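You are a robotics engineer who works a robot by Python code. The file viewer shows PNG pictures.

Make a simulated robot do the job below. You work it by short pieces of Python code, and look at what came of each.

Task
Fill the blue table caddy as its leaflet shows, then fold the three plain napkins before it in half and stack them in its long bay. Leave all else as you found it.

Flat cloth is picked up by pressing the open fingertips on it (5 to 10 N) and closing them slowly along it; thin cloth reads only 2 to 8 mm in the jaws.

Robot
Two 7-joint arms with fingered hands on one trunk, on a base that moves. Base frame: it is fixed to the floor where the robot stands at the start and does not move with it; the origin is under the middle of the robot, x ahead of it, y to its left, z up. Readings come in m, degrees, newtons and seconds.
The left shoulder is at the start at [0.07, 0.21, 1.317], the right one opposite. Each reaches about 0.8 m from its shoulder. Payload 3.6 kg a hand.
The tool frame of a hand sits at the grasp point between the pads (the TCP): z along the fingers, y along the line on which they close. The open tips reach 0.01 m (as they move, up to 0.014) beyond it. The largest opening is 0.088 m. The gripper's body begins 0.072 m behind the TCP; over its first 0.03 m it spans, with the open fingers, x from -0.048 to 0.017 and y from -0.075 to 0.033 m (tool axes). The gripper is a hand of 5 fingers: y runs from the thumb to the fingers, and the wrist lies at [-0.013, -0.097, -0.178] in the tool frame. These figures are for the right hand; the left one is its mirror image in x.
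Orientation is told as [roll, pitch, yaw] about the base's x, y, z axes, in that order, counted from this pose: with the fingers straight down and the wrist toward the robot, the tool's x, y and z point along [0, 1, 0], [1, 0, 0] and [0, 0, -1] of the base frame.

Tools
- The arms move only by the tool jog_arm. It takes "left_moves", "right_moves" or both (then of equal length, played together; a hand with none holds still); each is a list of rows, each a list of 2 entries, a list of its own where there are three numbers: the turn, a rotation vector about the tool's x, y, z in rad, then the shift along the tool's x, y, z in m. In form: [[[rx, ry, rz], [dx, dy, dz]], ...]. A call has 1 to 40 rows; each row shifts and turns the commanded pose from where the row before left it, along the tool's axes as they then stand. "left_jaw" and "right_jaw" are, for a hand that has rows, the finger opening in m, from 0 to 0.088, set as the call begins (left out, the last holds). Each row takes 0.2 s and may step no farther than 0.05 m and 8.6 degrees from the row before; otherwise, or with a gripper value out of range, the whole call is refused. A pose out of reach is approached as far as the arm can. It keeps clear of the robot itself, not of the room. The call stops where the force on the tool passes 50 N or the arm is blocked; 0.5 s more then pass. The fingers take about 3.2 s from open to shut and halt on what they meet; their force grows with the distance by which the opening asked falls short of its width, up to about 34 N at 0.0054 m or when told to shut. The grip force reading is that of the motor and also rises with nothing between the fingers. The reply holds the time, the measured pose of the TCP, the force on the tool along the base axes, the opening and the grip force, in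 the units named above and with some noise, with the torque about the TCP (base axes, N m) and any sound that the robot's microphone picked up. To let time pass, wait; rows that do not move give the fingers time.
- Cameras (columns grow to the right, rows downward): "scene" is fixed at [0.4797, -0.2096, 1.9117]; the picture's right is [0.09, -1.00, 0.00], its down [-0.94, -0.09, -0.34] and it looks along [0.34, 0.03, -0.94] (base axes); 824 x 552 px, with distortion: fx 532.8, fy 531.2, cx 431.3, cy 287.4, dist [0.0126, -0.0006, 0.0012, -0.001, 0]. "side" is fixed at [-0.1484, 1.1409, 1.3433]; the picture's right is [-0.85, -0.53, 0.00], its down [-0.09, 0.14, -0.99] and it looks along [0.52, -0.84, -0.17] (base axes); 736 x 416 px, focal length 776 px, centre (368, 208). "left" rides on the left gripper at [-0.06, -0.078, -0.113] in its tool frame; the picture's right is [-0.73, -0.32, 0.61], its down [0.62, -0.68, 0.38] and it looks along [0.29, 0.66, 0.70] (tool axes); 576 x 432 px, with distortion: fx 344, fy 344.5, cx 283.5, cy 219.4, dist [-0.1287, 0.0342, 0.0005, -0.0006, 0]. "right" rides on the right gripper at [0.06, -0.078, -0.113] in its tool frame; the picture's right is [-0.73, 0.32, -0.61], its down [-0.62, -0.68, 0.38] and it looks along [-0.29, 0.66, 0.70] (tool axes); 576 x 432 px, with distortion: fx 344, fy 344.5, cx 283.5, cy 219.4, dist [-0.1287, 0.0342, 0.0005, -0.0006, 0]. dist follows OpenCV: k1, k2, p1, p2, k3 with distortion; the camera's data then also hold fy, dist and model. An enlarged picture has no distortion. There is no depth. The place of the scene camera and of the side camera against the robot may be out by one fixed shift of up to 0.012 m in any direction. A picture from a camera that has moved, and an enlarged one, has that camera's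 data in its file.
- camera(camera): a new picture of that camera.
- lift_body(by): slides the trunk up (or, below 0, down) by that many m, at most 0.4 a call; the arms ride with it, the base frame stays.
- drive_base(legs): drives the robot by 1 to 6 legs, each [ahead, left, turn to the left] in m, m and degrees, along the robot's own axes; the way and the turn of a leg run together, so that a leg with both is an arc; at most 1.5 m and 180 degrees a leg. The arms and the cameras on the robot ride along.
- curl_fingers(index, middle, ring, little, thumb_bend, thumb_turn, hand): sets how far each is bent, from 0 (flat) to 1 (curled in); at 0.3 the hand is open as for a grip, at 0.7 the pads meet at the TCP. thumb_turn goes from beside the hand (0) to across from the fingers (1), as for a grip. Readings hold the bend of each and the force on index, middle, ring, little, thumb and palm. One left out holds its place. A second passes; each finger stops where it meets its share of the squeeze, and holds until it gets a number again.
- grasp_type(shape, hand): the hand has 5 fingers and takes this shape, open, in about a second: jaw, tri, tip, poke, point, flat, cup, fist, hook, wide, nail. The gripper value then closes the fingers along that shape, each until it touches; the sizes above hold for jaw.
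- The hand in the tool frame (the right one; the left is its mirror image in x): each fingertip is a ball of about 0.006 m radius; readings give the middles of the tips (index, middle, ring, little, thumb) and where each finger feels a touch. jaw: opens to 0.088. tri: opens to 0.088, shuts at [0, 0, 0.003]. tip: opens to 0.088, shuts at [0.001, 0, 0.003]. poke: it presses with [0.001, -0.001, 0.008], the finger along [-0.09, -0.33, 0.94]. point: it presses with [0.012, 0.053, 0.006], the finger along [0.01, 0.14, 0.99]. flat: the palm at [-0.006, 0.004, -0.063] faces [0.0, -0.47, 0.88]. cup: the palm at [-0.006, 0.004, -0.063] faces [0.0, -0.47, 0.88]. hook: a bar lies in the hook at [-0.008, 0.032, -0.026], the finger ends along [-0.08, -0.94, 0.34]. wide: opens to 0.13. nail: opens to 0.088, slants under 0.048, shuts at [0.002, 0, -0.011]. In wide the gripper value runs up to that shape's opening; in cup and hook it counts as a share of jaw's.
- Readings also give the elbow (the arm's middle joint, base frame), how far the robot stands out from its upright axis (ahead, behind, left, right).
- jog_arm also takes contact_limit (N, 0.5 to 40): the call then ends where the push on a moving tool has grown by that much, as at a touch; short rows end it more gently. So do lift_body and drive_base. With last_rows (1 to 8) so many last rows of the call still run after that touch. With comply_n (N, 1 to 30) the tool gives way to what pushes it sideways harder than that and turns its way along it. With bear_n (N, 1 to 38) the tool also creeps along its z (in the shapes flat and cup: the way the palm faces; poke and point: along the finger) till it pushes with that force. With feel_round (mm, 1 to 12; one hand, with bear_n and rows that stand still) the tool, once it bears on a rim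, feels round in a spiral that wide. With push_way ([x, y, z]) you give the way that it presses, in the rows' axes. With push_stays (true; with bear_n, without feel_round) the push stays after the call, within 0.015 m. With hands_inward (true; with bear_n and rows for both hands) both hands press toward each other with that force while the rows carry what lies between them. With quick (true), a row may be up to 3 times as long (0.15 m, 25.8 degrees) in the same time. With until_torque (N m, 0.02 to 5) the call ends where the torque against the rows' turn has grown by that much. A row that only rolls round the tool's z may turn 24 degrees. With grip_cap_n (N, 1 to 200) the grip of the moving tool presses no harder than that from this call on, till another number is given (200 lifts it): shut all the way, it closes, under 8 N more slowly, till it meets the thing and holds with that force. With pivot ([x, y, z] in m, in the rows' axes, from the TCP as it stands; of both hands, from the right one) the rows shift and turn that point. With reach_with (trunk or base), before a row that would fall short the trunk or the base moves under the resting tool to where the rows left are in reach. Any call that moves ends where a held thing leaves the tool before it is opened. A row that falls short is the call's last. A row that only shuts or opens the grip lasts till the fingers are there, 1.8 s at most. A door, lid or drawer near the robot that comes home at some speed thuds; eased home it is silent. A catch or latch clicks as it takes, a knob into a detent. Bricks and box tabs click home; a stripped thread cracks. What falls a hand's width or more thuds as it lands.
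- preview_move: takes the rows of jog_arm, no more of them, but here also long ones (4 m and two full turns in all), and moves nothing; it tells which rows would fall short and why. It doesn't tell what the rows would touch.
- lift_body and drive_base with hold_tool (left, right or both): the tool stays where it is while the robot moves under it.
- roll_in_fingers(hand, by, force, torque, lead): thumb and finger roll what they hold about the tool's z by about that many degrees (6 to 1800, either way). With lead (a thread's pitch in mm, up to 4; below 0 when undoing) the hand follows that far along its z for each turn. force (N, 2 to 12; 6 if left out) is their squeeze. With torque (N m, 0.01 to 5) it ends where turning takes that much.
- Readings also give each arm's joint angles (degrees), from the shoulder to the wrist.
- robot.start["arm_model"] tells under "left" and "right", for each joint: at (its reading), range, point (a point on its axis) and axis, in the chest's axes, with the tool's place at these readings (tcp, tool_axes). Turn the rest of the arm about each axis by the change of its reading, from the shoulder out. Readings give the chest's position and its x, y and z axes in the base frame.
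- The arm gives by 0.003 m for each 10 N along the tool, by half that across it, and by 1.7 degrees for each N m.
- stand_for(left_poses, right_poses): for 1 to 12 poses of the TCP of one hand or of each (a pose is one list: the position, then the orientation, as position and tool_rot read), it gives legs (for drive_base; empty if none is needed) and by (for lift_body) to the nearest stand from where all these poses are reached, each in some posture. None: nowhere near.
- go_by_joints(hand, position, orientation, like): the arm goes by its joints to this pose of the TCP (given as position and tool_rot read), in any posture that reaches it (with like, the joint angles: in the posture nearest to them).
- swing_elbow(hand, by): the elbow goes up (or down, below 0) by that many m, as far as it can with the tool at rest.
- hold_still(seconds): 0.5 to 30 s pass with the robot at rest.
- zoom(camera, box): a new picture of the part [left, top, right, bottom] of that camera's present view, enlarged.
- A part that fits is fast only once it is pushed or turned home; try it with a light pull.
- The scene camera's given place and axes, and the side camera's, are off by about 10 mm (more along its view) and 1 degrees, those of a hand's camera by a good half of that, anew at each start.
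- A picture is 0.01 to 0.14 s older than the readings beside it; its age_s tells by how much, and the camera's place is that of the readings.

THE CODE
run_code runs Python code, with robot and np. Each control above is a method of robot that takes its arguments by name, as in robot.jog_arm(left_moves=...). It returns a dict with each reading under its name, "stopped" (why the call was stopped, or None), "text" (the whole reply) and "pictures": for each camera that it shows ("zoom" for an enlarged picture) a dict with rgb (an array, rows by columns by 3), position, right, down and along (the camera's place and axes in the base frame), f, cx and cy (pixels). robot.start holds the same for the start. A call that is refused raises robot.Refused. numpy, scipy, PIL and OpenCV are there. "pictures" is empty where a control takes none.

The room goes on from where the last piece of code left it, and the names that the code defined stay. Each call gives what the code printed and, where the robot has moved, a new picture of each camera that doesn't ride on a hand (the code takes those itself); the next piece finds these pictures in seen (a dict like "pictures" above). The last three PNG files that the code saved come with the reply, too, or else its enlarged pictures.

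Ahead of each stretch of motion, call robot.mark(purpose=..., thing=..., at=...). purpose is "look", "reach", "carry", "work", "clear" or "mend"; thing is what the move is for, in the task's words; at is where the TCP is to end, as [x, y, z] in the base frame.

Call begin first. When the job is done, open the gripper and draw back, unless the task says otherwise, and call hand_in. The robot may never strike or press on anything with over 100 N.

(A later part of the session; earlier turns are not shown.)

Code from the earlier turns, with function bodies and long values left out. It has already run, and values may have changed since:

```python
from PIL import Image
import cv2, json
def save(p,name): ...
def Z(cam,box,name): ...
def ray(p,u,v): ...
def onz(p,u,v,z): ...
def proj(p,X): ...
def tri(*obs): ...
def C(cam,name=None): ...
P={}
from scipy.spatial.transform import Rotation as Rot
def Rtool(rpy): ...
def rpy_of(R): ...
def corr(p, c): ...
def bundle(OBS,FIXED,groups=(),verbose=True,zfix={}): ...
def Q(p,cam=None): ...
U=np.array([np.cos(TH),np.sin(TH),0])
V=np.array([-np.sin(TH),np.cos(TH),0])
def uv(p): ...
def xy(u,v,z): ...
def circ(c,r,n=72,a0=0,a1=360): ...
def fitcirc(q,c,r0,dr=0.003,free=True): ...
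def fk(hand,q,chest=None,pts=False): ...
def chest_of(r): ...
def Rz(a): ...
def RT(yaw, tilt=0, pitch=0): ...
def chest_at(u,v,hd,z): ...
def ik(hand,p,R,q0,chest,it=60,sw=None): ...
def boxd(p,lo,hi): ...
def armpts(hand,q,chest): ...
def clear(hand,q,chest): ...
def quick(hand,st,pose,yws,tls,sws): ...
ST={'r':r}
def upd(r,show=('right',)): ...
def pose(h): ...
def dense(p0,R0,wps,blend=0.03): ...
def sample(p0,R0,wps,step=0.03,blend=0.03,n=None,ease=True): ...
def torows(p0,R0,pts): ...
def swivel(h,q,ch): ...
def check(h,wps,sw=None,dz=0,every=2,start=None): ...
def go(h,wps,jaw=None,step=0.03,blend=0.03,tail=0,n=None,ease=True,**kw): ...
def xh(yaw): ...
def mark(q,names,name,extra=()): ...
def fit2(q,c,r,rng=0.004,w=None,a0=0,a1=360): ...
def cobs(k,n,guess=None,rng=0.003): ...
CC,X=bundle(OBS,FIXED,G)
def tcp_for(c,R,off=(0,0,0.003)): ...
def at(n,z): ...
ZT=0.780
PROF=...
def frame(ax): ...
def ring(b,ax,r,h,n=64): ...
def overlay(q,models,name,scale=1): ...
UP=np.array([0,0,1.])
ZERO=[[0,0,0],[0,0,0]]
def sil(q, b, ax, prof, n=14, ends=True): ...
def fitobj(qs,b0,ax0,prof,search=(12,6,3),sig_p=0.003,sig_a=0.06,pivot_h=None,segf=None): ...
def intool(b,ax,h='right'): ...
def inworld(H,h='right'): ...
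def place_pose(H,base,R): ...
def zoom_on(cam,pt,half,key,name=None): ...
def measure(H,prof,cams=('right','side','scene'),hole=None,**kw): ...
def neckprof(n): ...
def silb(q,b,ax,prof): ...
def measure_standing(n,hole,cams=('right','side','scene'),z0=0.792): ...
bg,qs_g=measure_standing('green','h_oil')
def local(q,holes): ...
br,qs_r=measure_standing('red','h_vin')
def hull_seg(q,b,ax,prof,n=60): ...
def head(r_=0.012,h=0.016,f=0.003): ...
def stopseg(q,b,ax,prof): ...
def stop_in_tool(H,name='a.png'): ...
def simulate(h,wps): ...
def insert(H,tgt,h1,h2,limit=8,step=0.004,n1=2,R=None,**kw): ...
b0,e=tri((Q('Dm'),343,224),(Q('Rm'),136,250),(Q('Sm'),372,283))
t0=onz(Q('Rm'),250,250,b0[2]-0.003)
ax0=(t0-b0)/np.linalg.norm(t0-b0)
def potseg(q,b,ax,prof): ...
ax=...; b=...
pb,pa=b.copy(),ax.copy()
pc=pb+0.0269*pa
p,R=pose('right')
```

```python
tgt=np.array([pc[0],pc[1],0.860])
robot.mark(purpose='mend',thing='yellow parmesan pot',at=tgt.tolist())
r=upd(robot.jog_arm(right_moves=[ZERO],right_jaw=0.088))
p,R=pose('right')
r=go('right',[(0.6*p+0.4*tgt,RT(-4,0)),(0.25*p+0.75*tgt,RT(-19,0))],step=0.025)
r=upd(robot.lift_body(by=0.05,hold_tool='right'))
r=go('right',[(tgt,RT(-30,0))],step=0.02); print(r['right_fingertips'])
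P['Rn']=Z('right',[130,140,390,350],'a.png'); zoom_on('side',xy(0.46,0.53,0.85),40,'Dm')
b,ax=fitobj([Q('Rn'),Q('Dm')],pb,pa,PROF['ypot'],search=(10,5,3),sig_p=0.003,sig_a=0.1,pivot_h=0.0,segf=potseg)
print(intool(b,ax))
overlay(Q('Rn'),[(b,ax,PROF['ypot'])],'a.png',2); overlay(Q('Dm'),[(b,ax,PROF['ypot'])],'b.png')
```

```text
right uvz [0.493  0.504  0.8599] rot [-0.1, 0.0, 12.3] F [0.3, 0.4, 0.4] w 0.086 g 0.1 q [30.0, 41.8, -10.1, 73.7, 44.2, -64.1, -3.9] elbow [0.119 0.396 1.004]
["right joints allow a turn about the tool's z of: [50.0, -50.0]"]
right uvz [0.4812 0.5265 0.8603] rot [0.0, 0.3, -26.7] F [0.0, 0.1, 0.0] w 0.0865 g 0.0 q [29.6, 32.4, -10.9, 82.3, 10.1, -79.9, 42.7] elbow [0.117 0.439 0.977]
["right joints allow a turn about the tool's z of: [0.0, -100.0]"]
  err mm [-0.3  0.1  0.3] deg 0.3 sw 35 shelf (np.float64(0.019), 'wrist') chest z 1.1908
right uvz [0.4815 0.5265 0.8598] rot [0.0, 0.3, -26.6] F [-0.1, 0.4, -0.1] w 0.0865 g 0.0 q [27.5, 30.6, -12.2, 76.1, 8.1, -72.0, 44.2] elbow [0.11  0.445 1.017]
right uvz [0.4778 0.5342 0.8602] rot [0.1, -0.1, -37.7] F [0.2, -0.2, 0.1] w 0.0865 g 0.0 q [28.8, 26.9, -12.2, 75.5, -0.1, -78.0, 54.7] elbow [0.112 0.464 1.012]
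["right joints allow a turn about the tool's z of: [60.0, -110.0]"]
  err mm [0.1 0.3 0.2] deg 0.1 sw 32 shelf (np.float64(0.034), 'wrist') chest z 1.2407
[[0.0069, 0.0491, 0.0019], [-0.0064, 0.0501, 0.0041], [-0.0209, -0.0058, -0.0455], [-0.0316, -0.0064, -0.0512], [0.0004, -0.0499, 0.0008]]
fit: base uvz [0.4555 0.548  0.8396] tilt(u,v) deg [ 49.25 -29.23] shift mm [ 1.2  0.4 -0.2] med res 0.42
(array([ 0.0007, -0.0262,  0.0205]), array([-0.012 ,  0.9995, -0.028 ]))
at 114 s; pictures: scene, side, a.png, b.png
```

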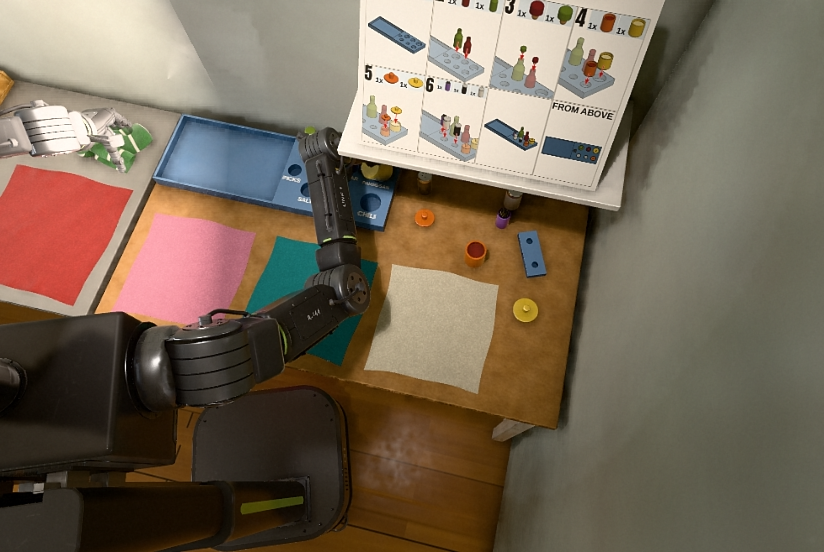

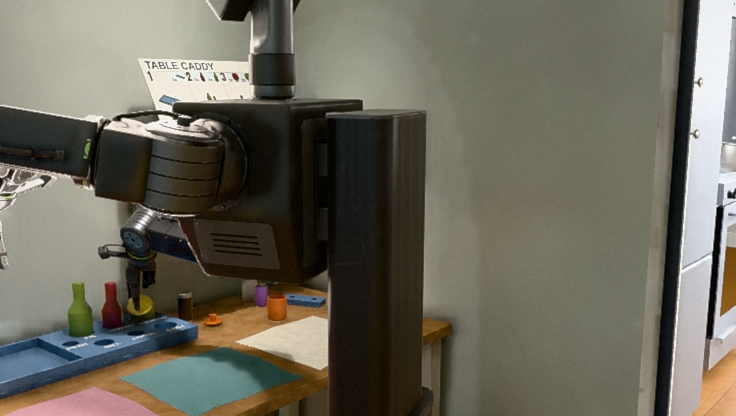

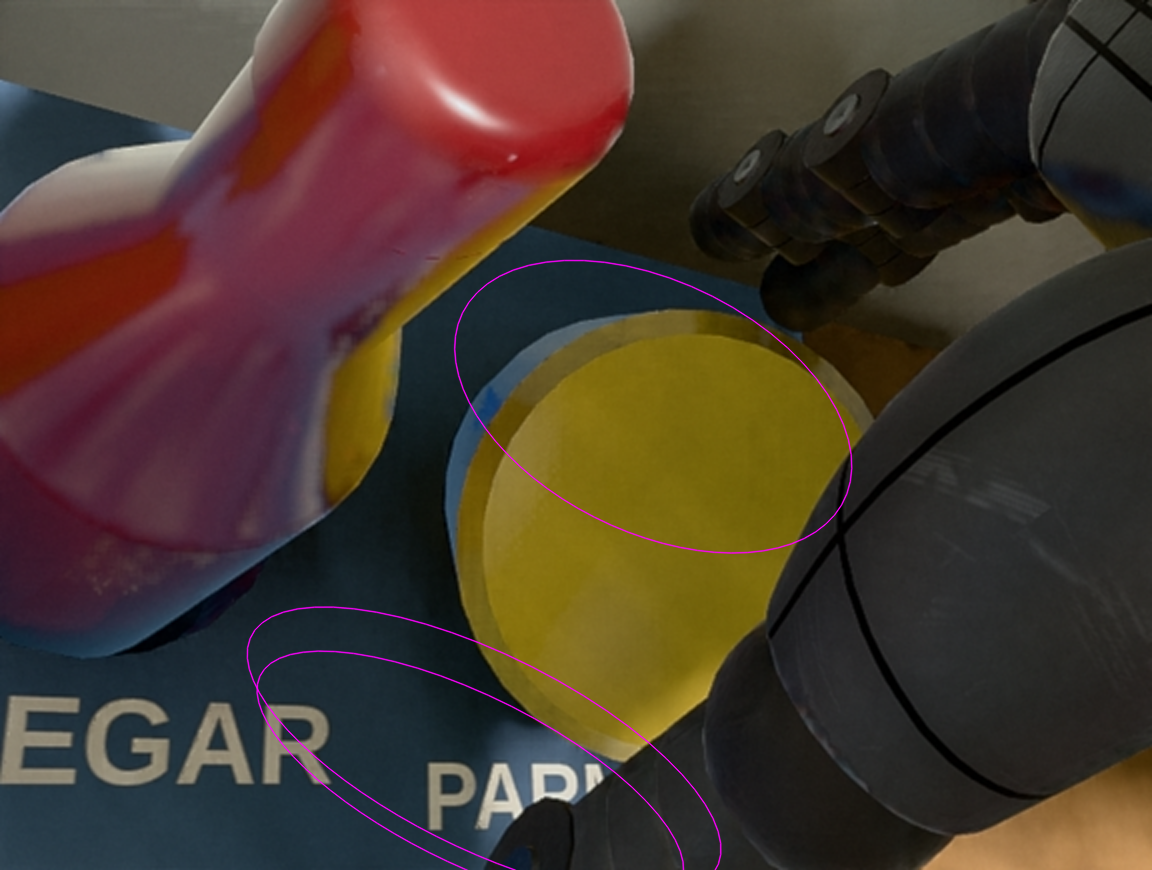

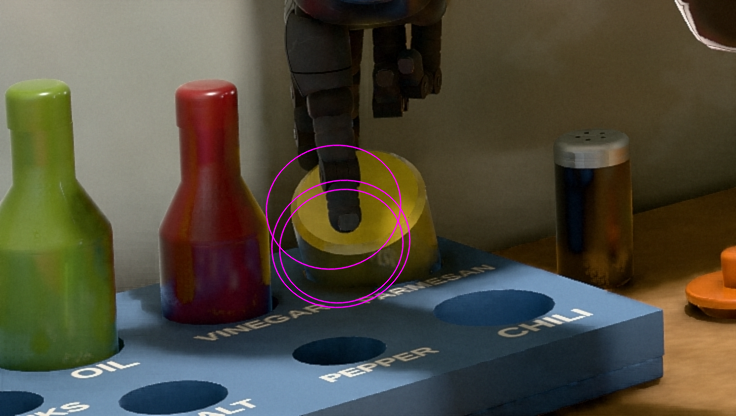

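```python
P['Rm']=C('right','d.png'); zoom_on('scene',xy(0.48,0.51,0.83),42,'Sm')
b0,e=tri((Q('Dm'),354,199),(Q('Rn'),335,275)); print(uv(b0),e)
best=None
for th in (25,40):
  for yw in (-30,-10):
    ax0=np.sin(np.radians(th))*(np.cos(np.radians(yw))*U+np.sin(np.radians(yw))*V)-np.cos(np.radians(th))*UP
    b,ax=fitobj([Q('Rn'),Q('Dm'),Q('Sm')],b0,ax0,PROF['ypot'],search=(25,15,8,4,3),sig_p=0.005,sig_a=0.3,pivot_h=0.0,segf=potseg)
    print(uv(b),uv(b+0.0537*ax),'from vertical',np.degrees(np.arccos(-ax[2])),'dir',np.degrees(np.arctan2(ax@V,ax@U)))
    if th==40 and yw==-30: best=(b,ax)
for k,nm,s in [('Rn','a',2),('Dm','b',1),('Sm','c',1)]: overlay(Q(k),[(*best,PROF['ypot']),(X['h_parm'],UP,[(0.029,0)])],nm+'.png',s)
```

```text
[0.4811 0.5244 0.8493] [0.00045671623343404317, 0.00045671623343411055]
fit: base uvz [0.4857 0.5226 0.8442] tilt(u,v) deg [ 24.34 -22.54] shift mm [ 4.2 -2.4 -5.1] med res 0.70
[0.4857 0.5226 0.8442] [0.5085 0.5015 0.8004] from vertical 35.38073801863 dir -42.796607631677176
fit: base uvz [0.4857 0.5206 0.8437] tilt(u,v) deg [27.23 -4.88] shift mm [ 4.  -4.4 -5.6] med res 0.82
[0.4857 0.5206 0.8437] [0.5112 0.516  0.7967] from vertical 28.874810132433414 dir -10.15119391420017
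fit: base uvz [0.4828 0.5218 0.8494] tilt(u,v) deg [ 24.08 -23.89] shift mm [ 1.3 -2.7  0.1] med res 0.57
[0.4828 0.5218 0.8494] [0.5053 0.4994 0.8061] from vertical 36.2996757865345 dir -44.77743208694359
fit: base uvz [0.4835 0.5222 0.8436] tilt(u,v) deg [ 37.72 -13.56] shift mm [ 2.  -2.5 -5.7] med res 0.90
[0.4835 0.5222 0.8436] [0.5188 0.5095 0.8052] from vertical 44.39599419840497 dir -19.778471054951265
at 114 s; pictures: a.png, b.png, c.png
```

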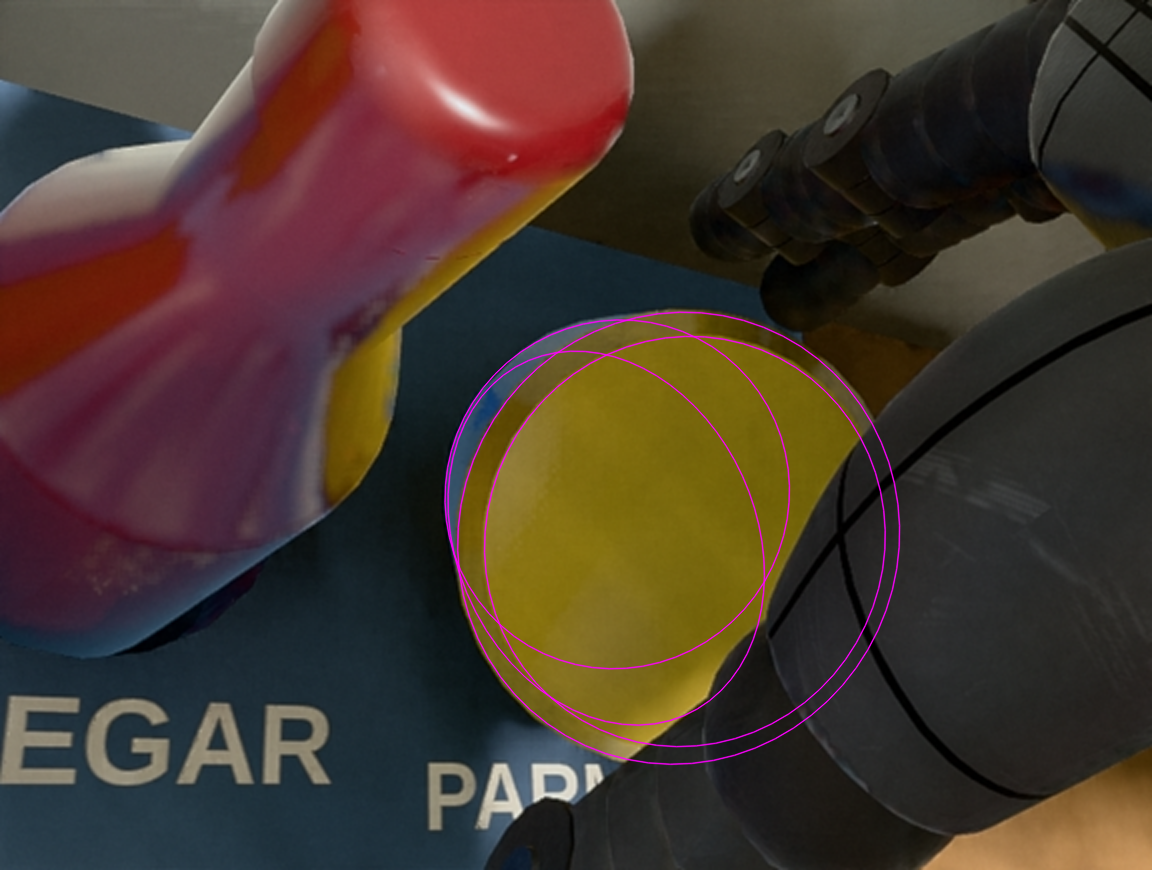

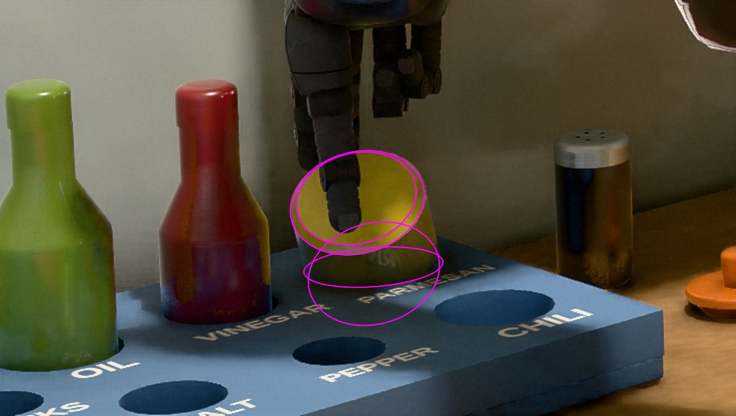

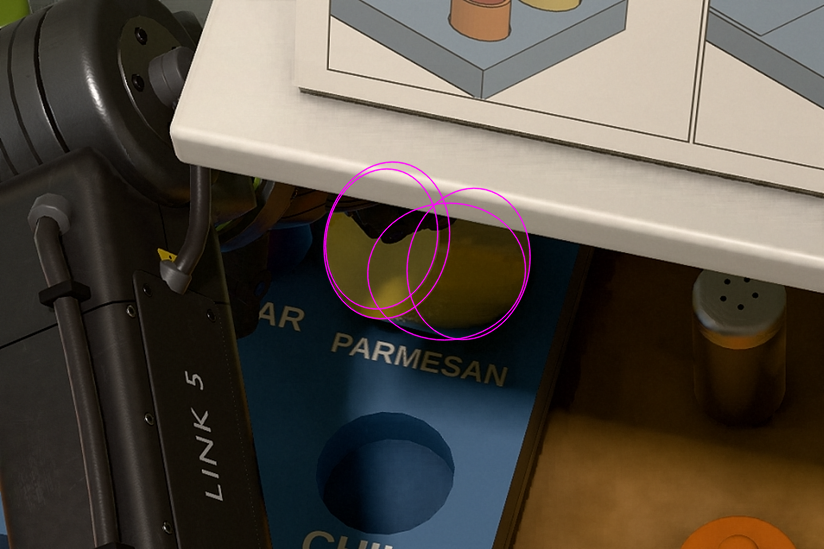

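```python
pb,pa=best
def handpts(w,shape='tri',h='right'):
    yt=w/2+0.0062; L=[]
    def chain(n,pts):
        for (a,ra),(b_,rb) in zip(pts[:-1],pts[1:]):
            for t in np.linspace(0,1,4): L.append((n,np.array(a)*(1-t)+np.array(b_)*t,ra*(1-t)+rb*t))
    def finger(n,x,xm): chain(n,[((xm,0.028,-0.063),0.0105),(((x+xm)/2,0.031+0.37*(yt-0.014),-0.029),0.008),((x,yt+0.008-0.2*(yt-0.014),-0.011),0.0075),((x,yt,0.003),0.006)])
    def curled(n,x,dz=0): chain(n,[((x,0.028,-0.064+dz),0.01),((x,0.019,-0.034+dz),0.007),((x,0.0,-0.034+dz),0.007),((x,-0.006,-0.047+dz),0.006)])
    if shape=='tip': finger('index',0,0.009); curled('middle',-0.007,0.003)
    else: finger('index',0.007,0.009); finger('middle',-0.007,-0.006)
    if shape=='jaw': finger('ring',-0.023,-0.021); chain('little',[((-0.035,0.026,-0.068),0.01),((-0.036,yt+0.002,-0.035),0.007),((-0.036,yt,-0.013),0.006)])
    else: curled('ring',-0.021); curled('little',-0.033,-0.005)
    chain('thumb',[((0,-0.032,-0.072),0.014),((0,-0.028-0.4*(yt-0.016),-0.042),0.010),((0,-yt-0.003+0.15*(yt-0.016),-0.014),0.008),((0,-yt,0.002),0.006)])
    for x in (0.007,-0.013,-0.035): chain('palm',[((x,0.026,-0.068),0.012),((x*0.7-0.004,-0.04,-0.108),0.015)])
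    L.append(('cam',np.array([0.062,-0.084,-0.12]),0.02)); L.append(('flange',np.array([-0.013,-0.055,-0.122]),0.042))
    if h=='left': L=[(n,p_*[-1,1,1],r_) for n,p_,r_ in L]
    return L
def d_rev(pt,b,ax,prof):
    d=pt-b; h=d@ax; rr=np.linalg.norm(d-h*ax)
    poly=np.array([(0,prof[0][1])]+list(prof)+[(0,prof[-1][1])],np.float32)*1000
    return -cv2.pointPolygonTest(poly,(float(rr*1000),float(h*1000)),True)/1000 if rr>1e-4 else max(prof[0][1]-h,h-prof[-1][1])
PROF['redS']=PROF['red']+[(0.0124,0.1001),(0.0124,0.116)]; PROF['greenS']=PROF['green']+[(0.0124,0.1154),(0.0124,0.1313)]
OBST={'red':(br,UP,PROF['redS']),'green':(bg,UP,PROF['greenS']),'pep':(at('pep_top',ZT),UP,[(0.017,0),(0.017,0.068)]),'salt':(at('salt_top',ZT),UP,[(0.019,0),(0.019,0.068)]),
      'picks':(at('picks_top',ZT),UP,[(0.015,0),(0.015,0.066)]),'opot':(at('opot_top',ZT),UP,PROF['opot']),'olid':(at('oknob',ZT),UP,[(0.0233,0),(0.0233,0.012),(0.0075,0.0121),(0.0075,0.027)]),
      'ylid':(at('yknob',ZT),UP,[(0.0277,0),(0.0277,0.012),(0.0075,0.0121),(0.0075,0.027)]),'ypot':(pb,pa,PROF['ypot'])}
def handclear(p,R,w,shape='tri',skip=(),thr=0.015):
    res={}
    for n,pt,r_ in handpts(w,shape):
        x=p+R@pt; t=uv(x)
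        ds=[(k,d_rev(x,*o)) for k,o in OBST.items() if k not in skip and np.linalg.norm(x-o[0])<0.2]+[('table',t[2]-0.781),('caddy',boxd(t,[0.357,0.46,0.7],[0.545,1.02,0.812])),('wall',0.56-t[0])]
        for k,d in ds:
            if d-r_<thr and (k not in res or d-r_<res[k][0]/1000): res[k]=(round((d-r_)*1000),n)
    return res
def hcheck(wps,w,shape='tri',skip=(),start=None,step=0.015):
    p0,R0=pose('right') if start is None else start
    for p,R in sample(p0,R0,wps,step=step,ease=False): print(uv(p).round(3),handclear(p,R,w,shape,skip))
p,R=pose('right'); print(handclear(p,R,0.0865))
im=Q('Dm')['rgb'].copy()
for n,pt,r_ in handpts(0.0865):
    x=p+R@pt; u_,v_=proj(Q('Dm'),x)[0]; cv2.circle(im,(int(u_),int(v_)),int(r_*Q('Dm')['f']/1.65),(255,0,255),1)
Image.fromarray(im).save('a.png')
R1=RT(37,0); g1=tcp_for(pb+0.018*pa,R1)
mid=xy(0.488,0.522,0.86)
W=[(xy(0.482,0.531,0.861),RT(-5,0)),(np.array([g1[0],g1[1],0.858])+0.002*xh(37),R1)]
hcheck(W,0.0865); print('down'); hcheck([(g1,R1)],0.074,start=W[-1],step=0.007); print(handclear(g1,R1,0.056))
```

```text
{'ypot': (3, 'middle')}
[0.478 0.534 0.86 ] {'ypot': (4, 'middle')}
[0.479 0.533 0.86 ] {'ypot': (5, 'middle')}
[0.48  0.533 0.861] {'ypot': (7, 'middle')}
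[0.48  0.533 0.861] {'ypot': (8, 'middle')}
[0.481 0.532 0.861] {'ypot': (10, 'middle')}
[0.481 0.532 0.861] {'ypot': (11, 'middle')}
[0.482 0.531 0.861] {'ypot': (12, 'middle')}
[0.482 0.53  0.861] {'ypot': (14, 'middle')}
[0.483 0.529 0.861] {'ypot': (15, 'middle')}
[0.483 0.528 0.86 ] {}
[0.484 0.527 0.86 ] {}
[0.485 0.526 0.86 ] {}
[0.485 0.524 0.86 ] {}
[0.486 0.523 0.859] {}
[0.486 0.522 0.859] {}
[0.487 0.521 0.859] {}
[0.487 0.52  0.859] {}
[0.488 0.518 0.858] {}
[0.489 0.517 0.858] {'red': (15, 'index')}
[0.489 0.516 0.858] {'red': (13, 'index')}
down
[0.49  0.515 0.851] {'red': (12, 'index'), 'ypot': (9, 'thumb')}
[0.49  0.515 0.845] {'red': (12, 'index'), 'ypot': (8, 'thumb')}
[0.49  0.514 0.838] {'ypot': (4, 'ring'), 'red': (12, 'index')}
{'ypot': (-1, 'thumb'), 'red': (13, 'index')}
at 114 s; pictures: a.png
```

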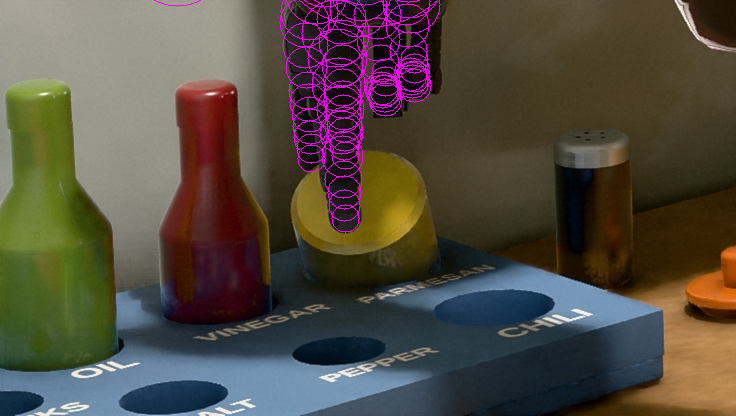

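```python
R1=RT(41,0); g1=tcp_for(pb+0.0155*pa,R1)
robot.mark(purpose='mend',thing='yellow parmesan pot',at=g1.tolist())
W=[(xy(0.482,0.531,0.861),RT(-5,0)),(np.array([g1[0],g1[1],0.858])+0.001*xh(41),R1)]
print(simulate('right',W+[(g1,R1)]))
r=go('right',W,step=0.028,blend=0.02)
r=go('right',[(g1,R1)],jaw=0.072,n=3,ease=False); print(r['right_fingertips'])
P['Rn']=Z('right',[130,140,390,350],'a.png'); zoom_on('side',xy(0.47,0.52,0.85),40,'Dm')
b,ax=fitobj([Q('Rn'),Q('Dm')],pb,pa,PROF['ypot'],search=(10,5,3),sig_p=0.003,sig_a=0.1,pivot_h=0.0,segf=potseg)
print(intool(b+0.0155*ax,ax))
overlay(Q('Rn'),[(b,ax,PROF['ypot'])],'a.png',2); overlay(Q('Dm'),[(b,ax,PROF['ypot'])],'b.png')
```

```text
(np.float64(0.013), np.float64(46.288750272970105), np.float64(2.6138549550882752e-05), array([ 35.,  39., -17.,  54.,  64., -56., -40.]))
right uvz [0.4886 0.5157 0.8581] rot [-0.1, 0.2, 33.3] F [0.4, 0.4, 0.2] w 0.0865 g 0.0 q [33.7, 40.5, -15.5, 58.9, 62.4, -58.9, -35.8] elbow [0.131 0.407 1.058]
["right joints allow a turn about the tool's z of: [130.0, -30.0]"]
  err mm [-0.  -0.4  0.1] deg 0.2 sw 46 shelf (np.float64(0.013), 'wrist') chest z 1.2407
right uvz [0.489  0.515  0.8396] rot [-0.2, 0.2, 33.2] F [0.2, 0.6, -0.1] w 0.0732 g 0.1 q [33.9, 39.0, -15.6, 55.2, 62.7, -56.8, -38.7] elbow [0.132 0.415 1.055]
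["right joints allow a turn about the tool's z of: [90.0, -20.0]"]
  err mm [-0.3 -0.4 -0.3] deg 0.3 sw 45 shelf (np.float64(0.032), 'wrist') chest z 1.2407
[[0.0065, 0.0387, 0.0039], [-0.0072, 0.04, 0.0036], [-0.0213, -0.0059, -0.0475], [-0.0303, -0.0064, -0.0515], [-0.0004, -0.0403, 0.0036]]
fit: base uvz [0.4824 0.5214 0.8495] tilt(u,v) deg [ 24.19 -24.56] shift mm [-0.4 -0.4  0. ] med res 0.46
(array([-0.0001, -0.0002,  0.0025]), array([-0.5976,  0.0413,  0.8007]))
at 119 s; pictures: scene, side, a.png, b.png
```

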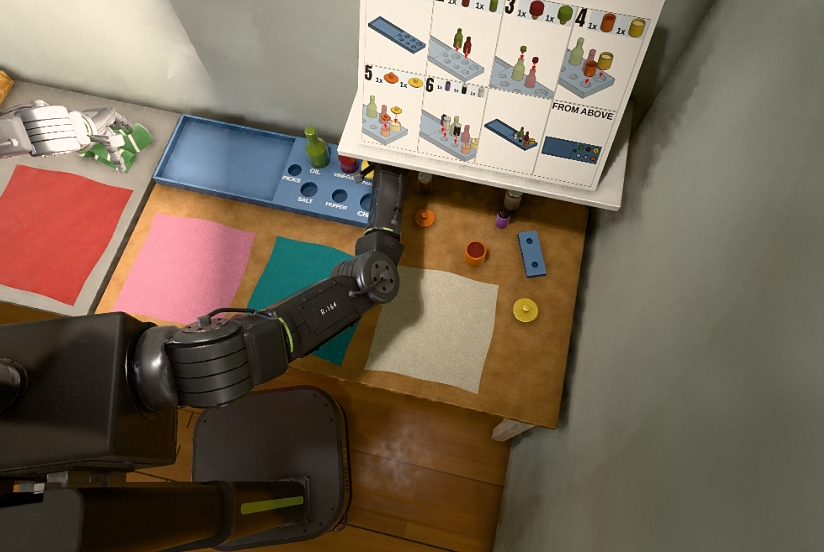

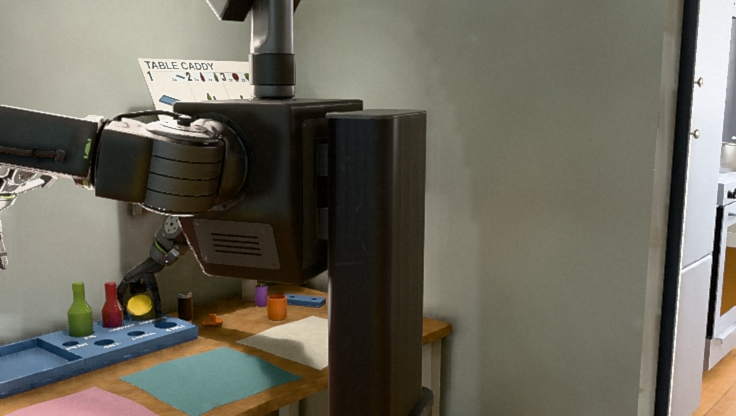

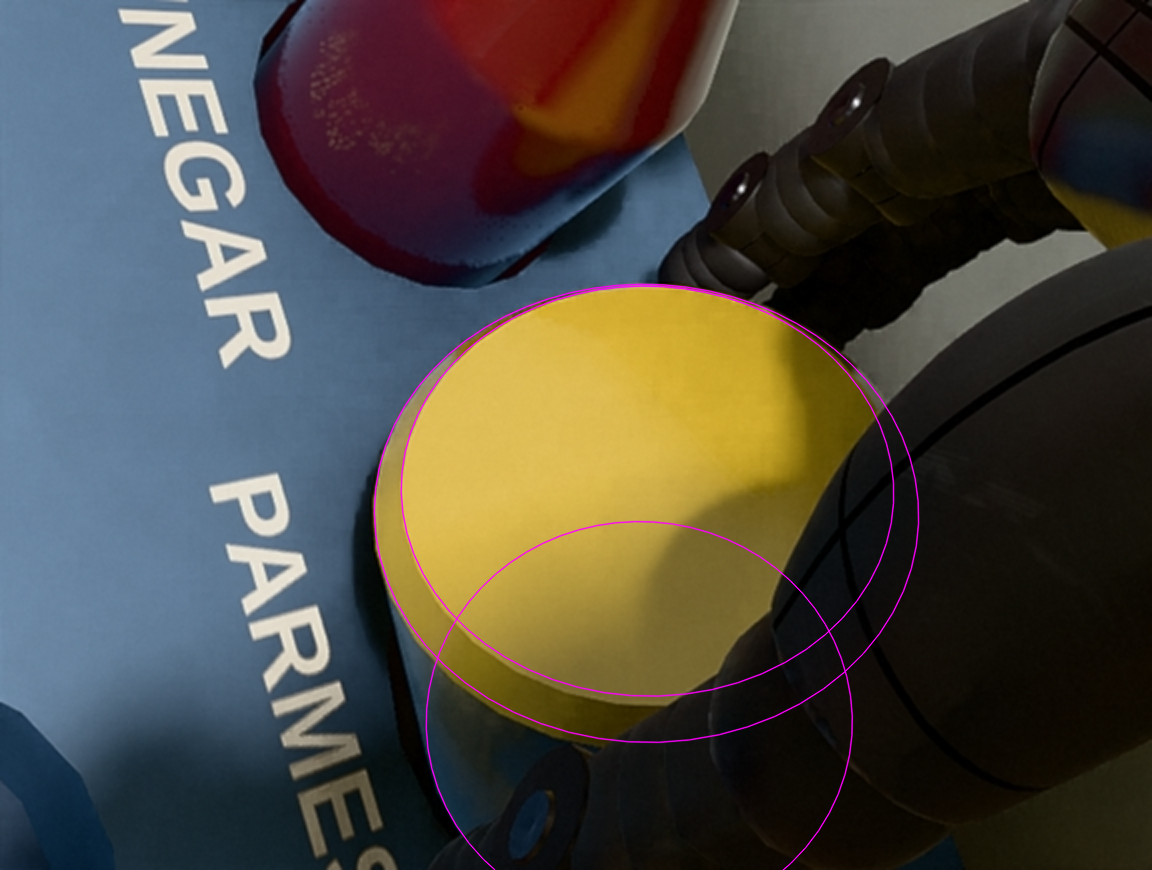

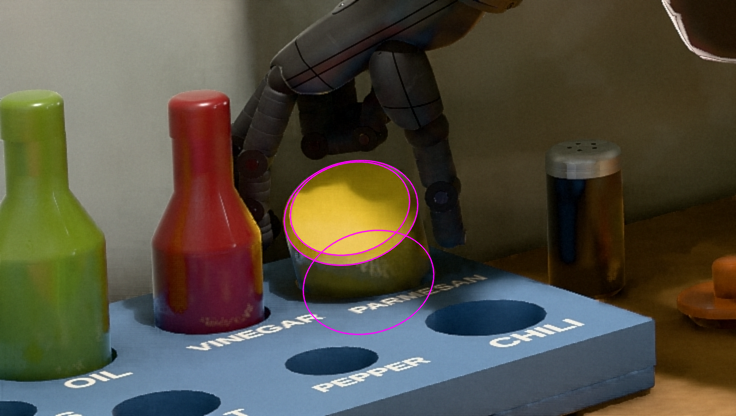

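```python
r=upd(robot.jog_arm(right_moves=[ZERO]*2,right_jaw=0.0,grip_cap_n=10)); print(r['right_fingertips'],r['right_finger forces'])
def pot_in_tool(H,cams=('Rn',),pivot=0.0155,search=(12,6,3),sig_a=0.1):
    P['Rn']=robot.zoom(camera='right',box=[130,140,390,350])['pictures']['zoom']; b0,ax0=inworld(H)
    if 'Dm' in cams: zoom_on('side',b0+0.027*ax0,36,'Dm')
    if 'Sm' in cams: zoom_on('scene',b0+0.027*ax0,42,'Sm')
    b,ax=fitobj([Q(k) for k in cams],b0,ax0,PROF['ypot'],search=search,sig_p=0.002,sig_a=sig_a,pivot_h=pivot,segf=potseg)
    print('pinch point in tool',intool(b+pivot*ax,ax),'lowest z',min(ring(b,ax,r_,h_)[:,2].min() for r_,h_ in PROF['ypot']).round(4))
    for k,nm in zip(cams,'abc'): overlay(Q(k),[(b,ax,PROF['ypot'])],nm+'.png',2 if k=='Rn' else 1)
    return intool(b,ax)
H=pot_in_tool(intool(b,ax),('Rn','Dm'))
p,R=pose('right')
W=[(p+[0,0,0.014]+0.002*xh(45),RT(41,0,2)),(p+[0,0,0.040]+0.003*xh(45)-0.004*U,RT(41,0,17))]
print(simulate('right',W))
if simulate('right',W)[0]>0.012:
    r=go('right',W,step=0.012,blend=0.015); print(r['right_fingertips'],r['right_finger forces'])
    H=pot_in_tool(H,('Rn','Dm'),search=(25,12,6,3))
```

```text
right uvz [0.4889 0.5151 0.8398] rot [0.1, -0.2, 33.2] F [0.0, 0.4, -0.2] w 0.05 g 9.8 q [33.6, 39.1, -15.3, 55.4, 63.2, -56.6, -39.0] elbow [0.131 0.413 1.054]
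["right joints allow a turn about the tool's z of: [90.0, -20.0]"]
[[0.0073, 0.0284, 0.0022], [-0.0065, 0.0305, 0.0028], [-0.0218, -0.0053, -0.0541], [-0.0313, -0.0053, -0.059], [-0.0001, -0.0345, 0.0036]] [4.8, 4.9, 0.0, 0.0, 9.6, 0.1]
fit: base uvz [0.4832 0.5197 0.8485] tilt(u,v) deg [ 24.71 -24.51] shift mm [ 0.7 -1.7 -0.9] med res 0.58
pinch point in tool (array([-0.0022, -0.0006,  0.0036]), array([-0.6071,  0.043 ,  0.7935])) lowest z 0.789
(np.float64(0.023), np.float64(45.110966385945915), np.float64(6.791237214357143e-05), array([ 21.,  41.,  -4.,  69.,  75., -48., -45.]))
right uvz [0.483  0.5177 0.8802] rot [0.1, -16.9, 33.2] F [0.1, 1.0, -1.5] w 0.05 g 9.9 q [20.2, 41.6, -3.9, 69.9, 74.3, -48.1, -43.9] elbow [0.088 0.382 1.034]
["right joints allow a turn about the tool's z of: [170.0, -50.0]"]
  err mm [0.2 0.4 0.4] deg 0.2 sw 45 shelf (np.float64(0.027), 'wrist') chest z 1.2407
[[0.0073, 0.0284, 0.0022], [-0.0065, 0.0305, 0.0028], [-0.0211, -0.0043, -0.0555], [-0.0303, -0.0055, -0.0595], [-0.0001, -0.0345, 0.0036]] [4.8, 4.7, 0.0, 0.1, 9.8, 0.0]
fit: base uvz [0.4731 0.5211 0.8878] tilt(u,v) deg [ 36.24 -15.76] shift mm [-1.8  0.7 -0. ] med res 0.63
pinch point in tool (array([-0.0006, -0.0017,  0.0033]), array([-0.6234,  0.0747,  0.7783])) lowest z 0.8298
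at 124 s; pictures: scene, side, a.png, b.png
```

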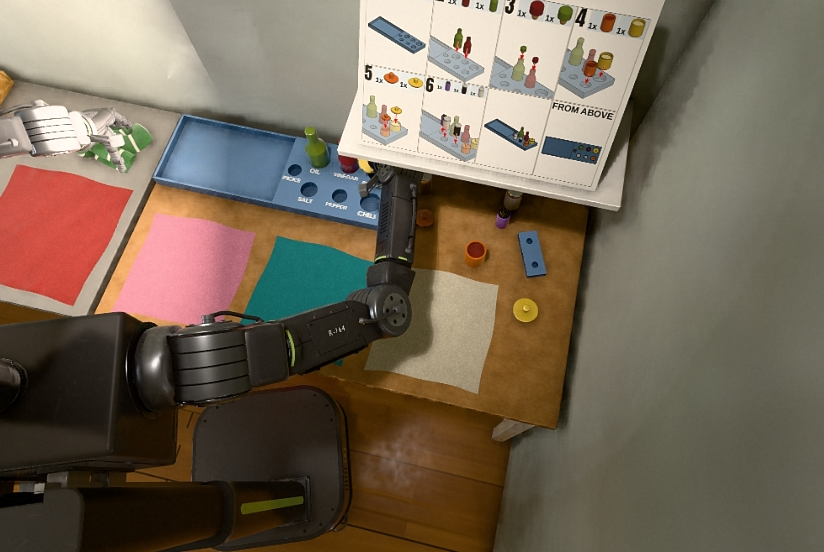

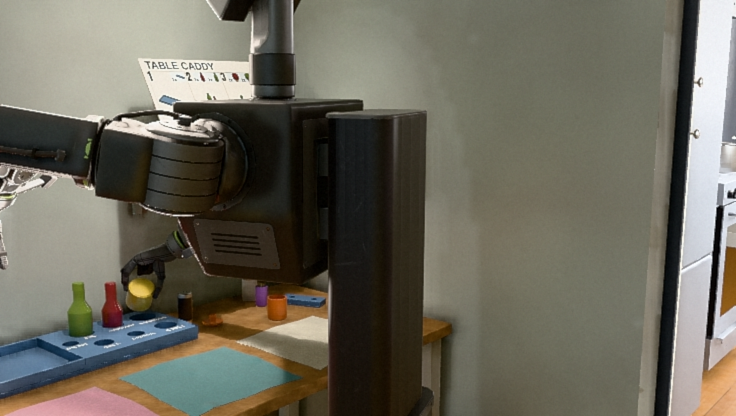

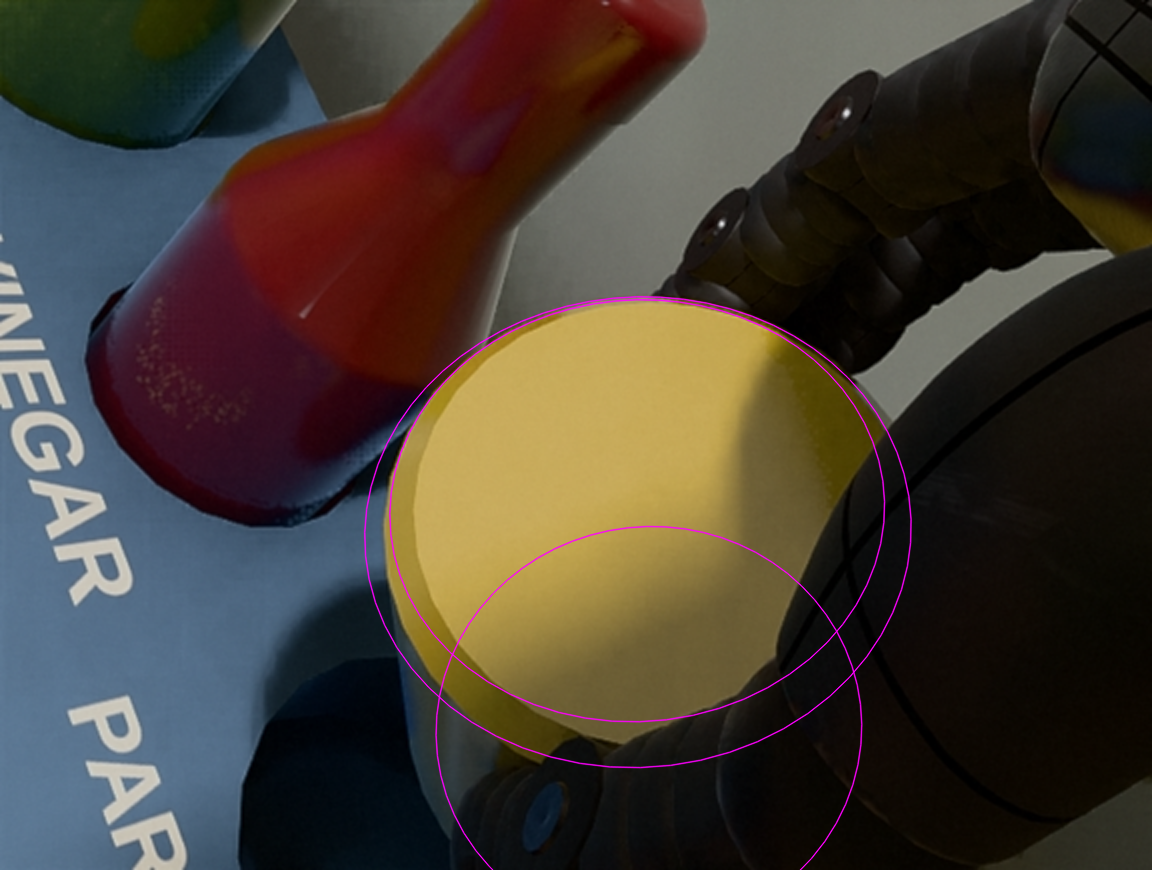

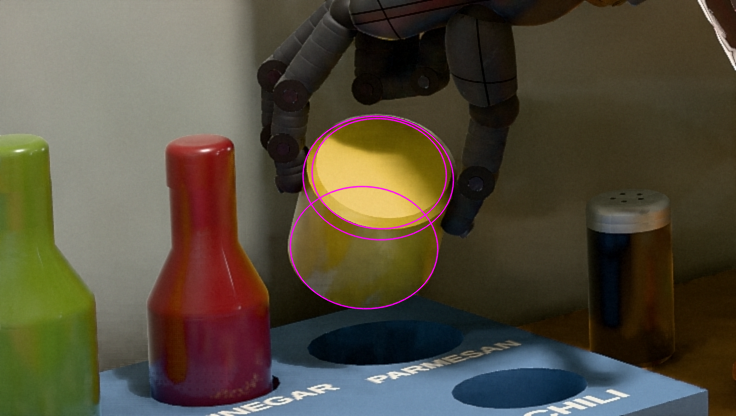

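```python
Rl=RT(8,-56); pl=tcp_for(xy(0.319,0.408,0.808),Rl)
W=[(xy(0.40,0.475,0.886),RT(35,-12,12)),(xy(0.335,0.42,0.865),RT(15,-45,2)),(pl+[0,0,0.018],Rl)]
check('right',W+[(pl,Rl)],every=2)
hcheck(W+[(pl,Rl)],0.052,skip=('ypot',),step=0.025)
print('open',handclear(pl,Rl,0.072,skip=('ypot',)))
R2=RT(0,42); g2=tcp_for(xy(0.322,0.388,0.808),R2); print('G2',handclear(g2,R2,0.074,skip=('ypot',)))
q,e=ik('right',g2,R2,[-30,50,30,110,60,-50,-60],chest_of(ST['r'])); print(q,e)
```

```text
0 [0.475 0.514 0.881] e0.000 [ 18.  42.  -4.  73.  73. -47. -42.] sw47 {'shelf': (0.027, 'wrist'), 'wall': (0.1, 'flange')}
2 [0.43  0.491 0.884] e0.000 [  3.  48.   0.  90.  60. -43. -26.] sw56 {'shelf': (0.02, 'wrist'), 'wall': (0.152, 'flange')}
4 [0.391 0.467 0.883] e0.000 [ -9.  48.   6. 104.  39. -46. -10.] sw58 {'shelf': (0.044, 'wrist'), 'wall': (0.199, 'flange')}
6 [0.37  0.45  0.876] e0.000 [-12.  42.   7. 110.  16. -55.  -1.] sw53 {'shelf': (0.071, 'wrist'), 'wall': (0.225, 'flange')}
8 [0.349 0.432 0.87 ] e0.000 [-13.  36.   5. 113.  -4. -63.   4.] sw48 {'shelf': (0.099, 'wrist'), 'wall': (0.246, 'flange')}
10 [0.33  0.417 0.853] e0.000 [-13.  31.  -0. 111. -23. -69.   8.] sw42 {'shelf': (0.131, 'wrist'), 'wall': (0.261, 'flange')}
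12 [0.319 0.411 0.818] e0.000 [-10.  26.  -5. 102. -38. -71.  14.] sw38 {'shelf': (0.17, 'wrist'), 'wall': (0.265, 'flange'), 'table': (0.026, 'cam')}
13 [0.319 0.41  0.81 ] e0.000 [-10.  26.  -5. 100. -39. -70.  15.] sw38 {'shelf': (0.177, 'wrist'), 'wall': (0.265, 'flange'), 'table': (0.017, 'cam')}
every row is in reach
right fingertips at the last pose, as now bent (base frame): [[0.994, -0.092, 0.802], [0.996, -0.1, 0.813], [0.961, -0.06, 0.857], [0.96, -0.062, 0.868], [0.932, -0.097, 0.807]]
[0.462 0.507 0.882] {}
[0.441 0.496 0.883] {}
[0.42  0.485 0.885] {}
[0.401 0.475 0.885] {}
[0.391 0.467 0.883] {}
[0.383 0.46  0.88 ] {}
[0.374 0.453 0.878] {}
[0.366 0.446 0.875] {}
[0.357 0.439 0.872] {}
[0.349 0.432 0.87 ] {}
[0.341 0.425 0.867] {}
[0.333 0.419 0.86 ] {}
[0.327 0.415 0.846] {}
[0.321 0.412 0.831] {}
[0.319 0.41  0.81 ] {'caddy': (9, 'index')}
open {'caddy': (8, 'index')}
G2 {}
[-13.1842  34.8285  31.1858  73.3715  88.8706 -58.5721 -19.5553] 4.667803339385565e-05
at 124 s; pictures: scene, side
```

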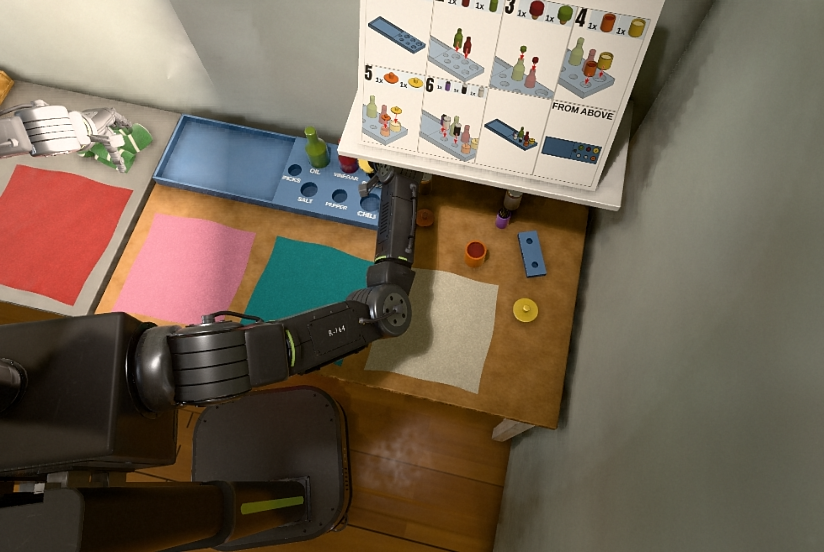

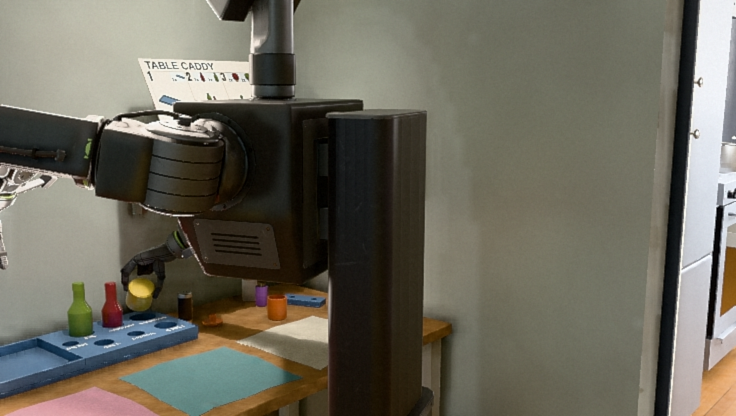

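```python
robot.mark(purpose='mend',thing='yellow parmesan pot',at=pl.tolist())
W[-1]=(pl+[0,0,0.022],Rl)
r=go('right',W,step=0.03); print(r['right_fingertips'],r['right_finger forces'])
b0,ax0=inworld(H); axg=Rot.from_rotvec(pose('right')[1][:,1]*np.radians(5)).as_matrix()@ax0
print(pose('right')[1].T@axg)
H=pot_in_tool(intool(b0+0.0155*(ax0-axg),axg),('Rn','Sm','Dm'),search=(30,15,8,4,3),sig_a=0.2)
```

```text
right uvz [0.3186 0.4103 0.8322] rot [-56.1, -0.2, 0.5] F [0.2, 4.1, -1.1] w 0.0485 g 10.7 q [-11.3, 22.4, -0.4, 105.1, -38.8, -69.5, 8.5] elbow [-0.067  0.417  0.957]
["right joints allow a turn about the tool's z of: [90.0, -40.0]"]
  err mm [-0.1 -0.2  0.5] deg 0.3 sw 33 shelf (np.float64(0.161), 'wrist') chest z 1.2404
[[0.0088, 0.0273, 0.0028], [-0.0067, 0.0296, 0.0029], [-0.0211, -0.0043, -0.0555], [-0.0303, -0.0055, -0.0595], [0.0006, -0.034, 0.0019]] [4.8, 4.3, 0.1, 0.0, 9.3, 0.1]
[-0.5532  0.0747  0.8297]
fit: base uvz [0.3137 0.4223 0.8309] tilt(u,v) deg [ 12.81 -55.83] shift mm [-0.2  0.2 -0.3] med res 1.04
pinch point in tool (array([-0.0002, -0.0019,  0.0033]), array([-0.5348,  0.0822,  0.841 ])) lowest z 0.8019
at 128 s; pictures: scene, side, a.png, b.png, c.png
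```

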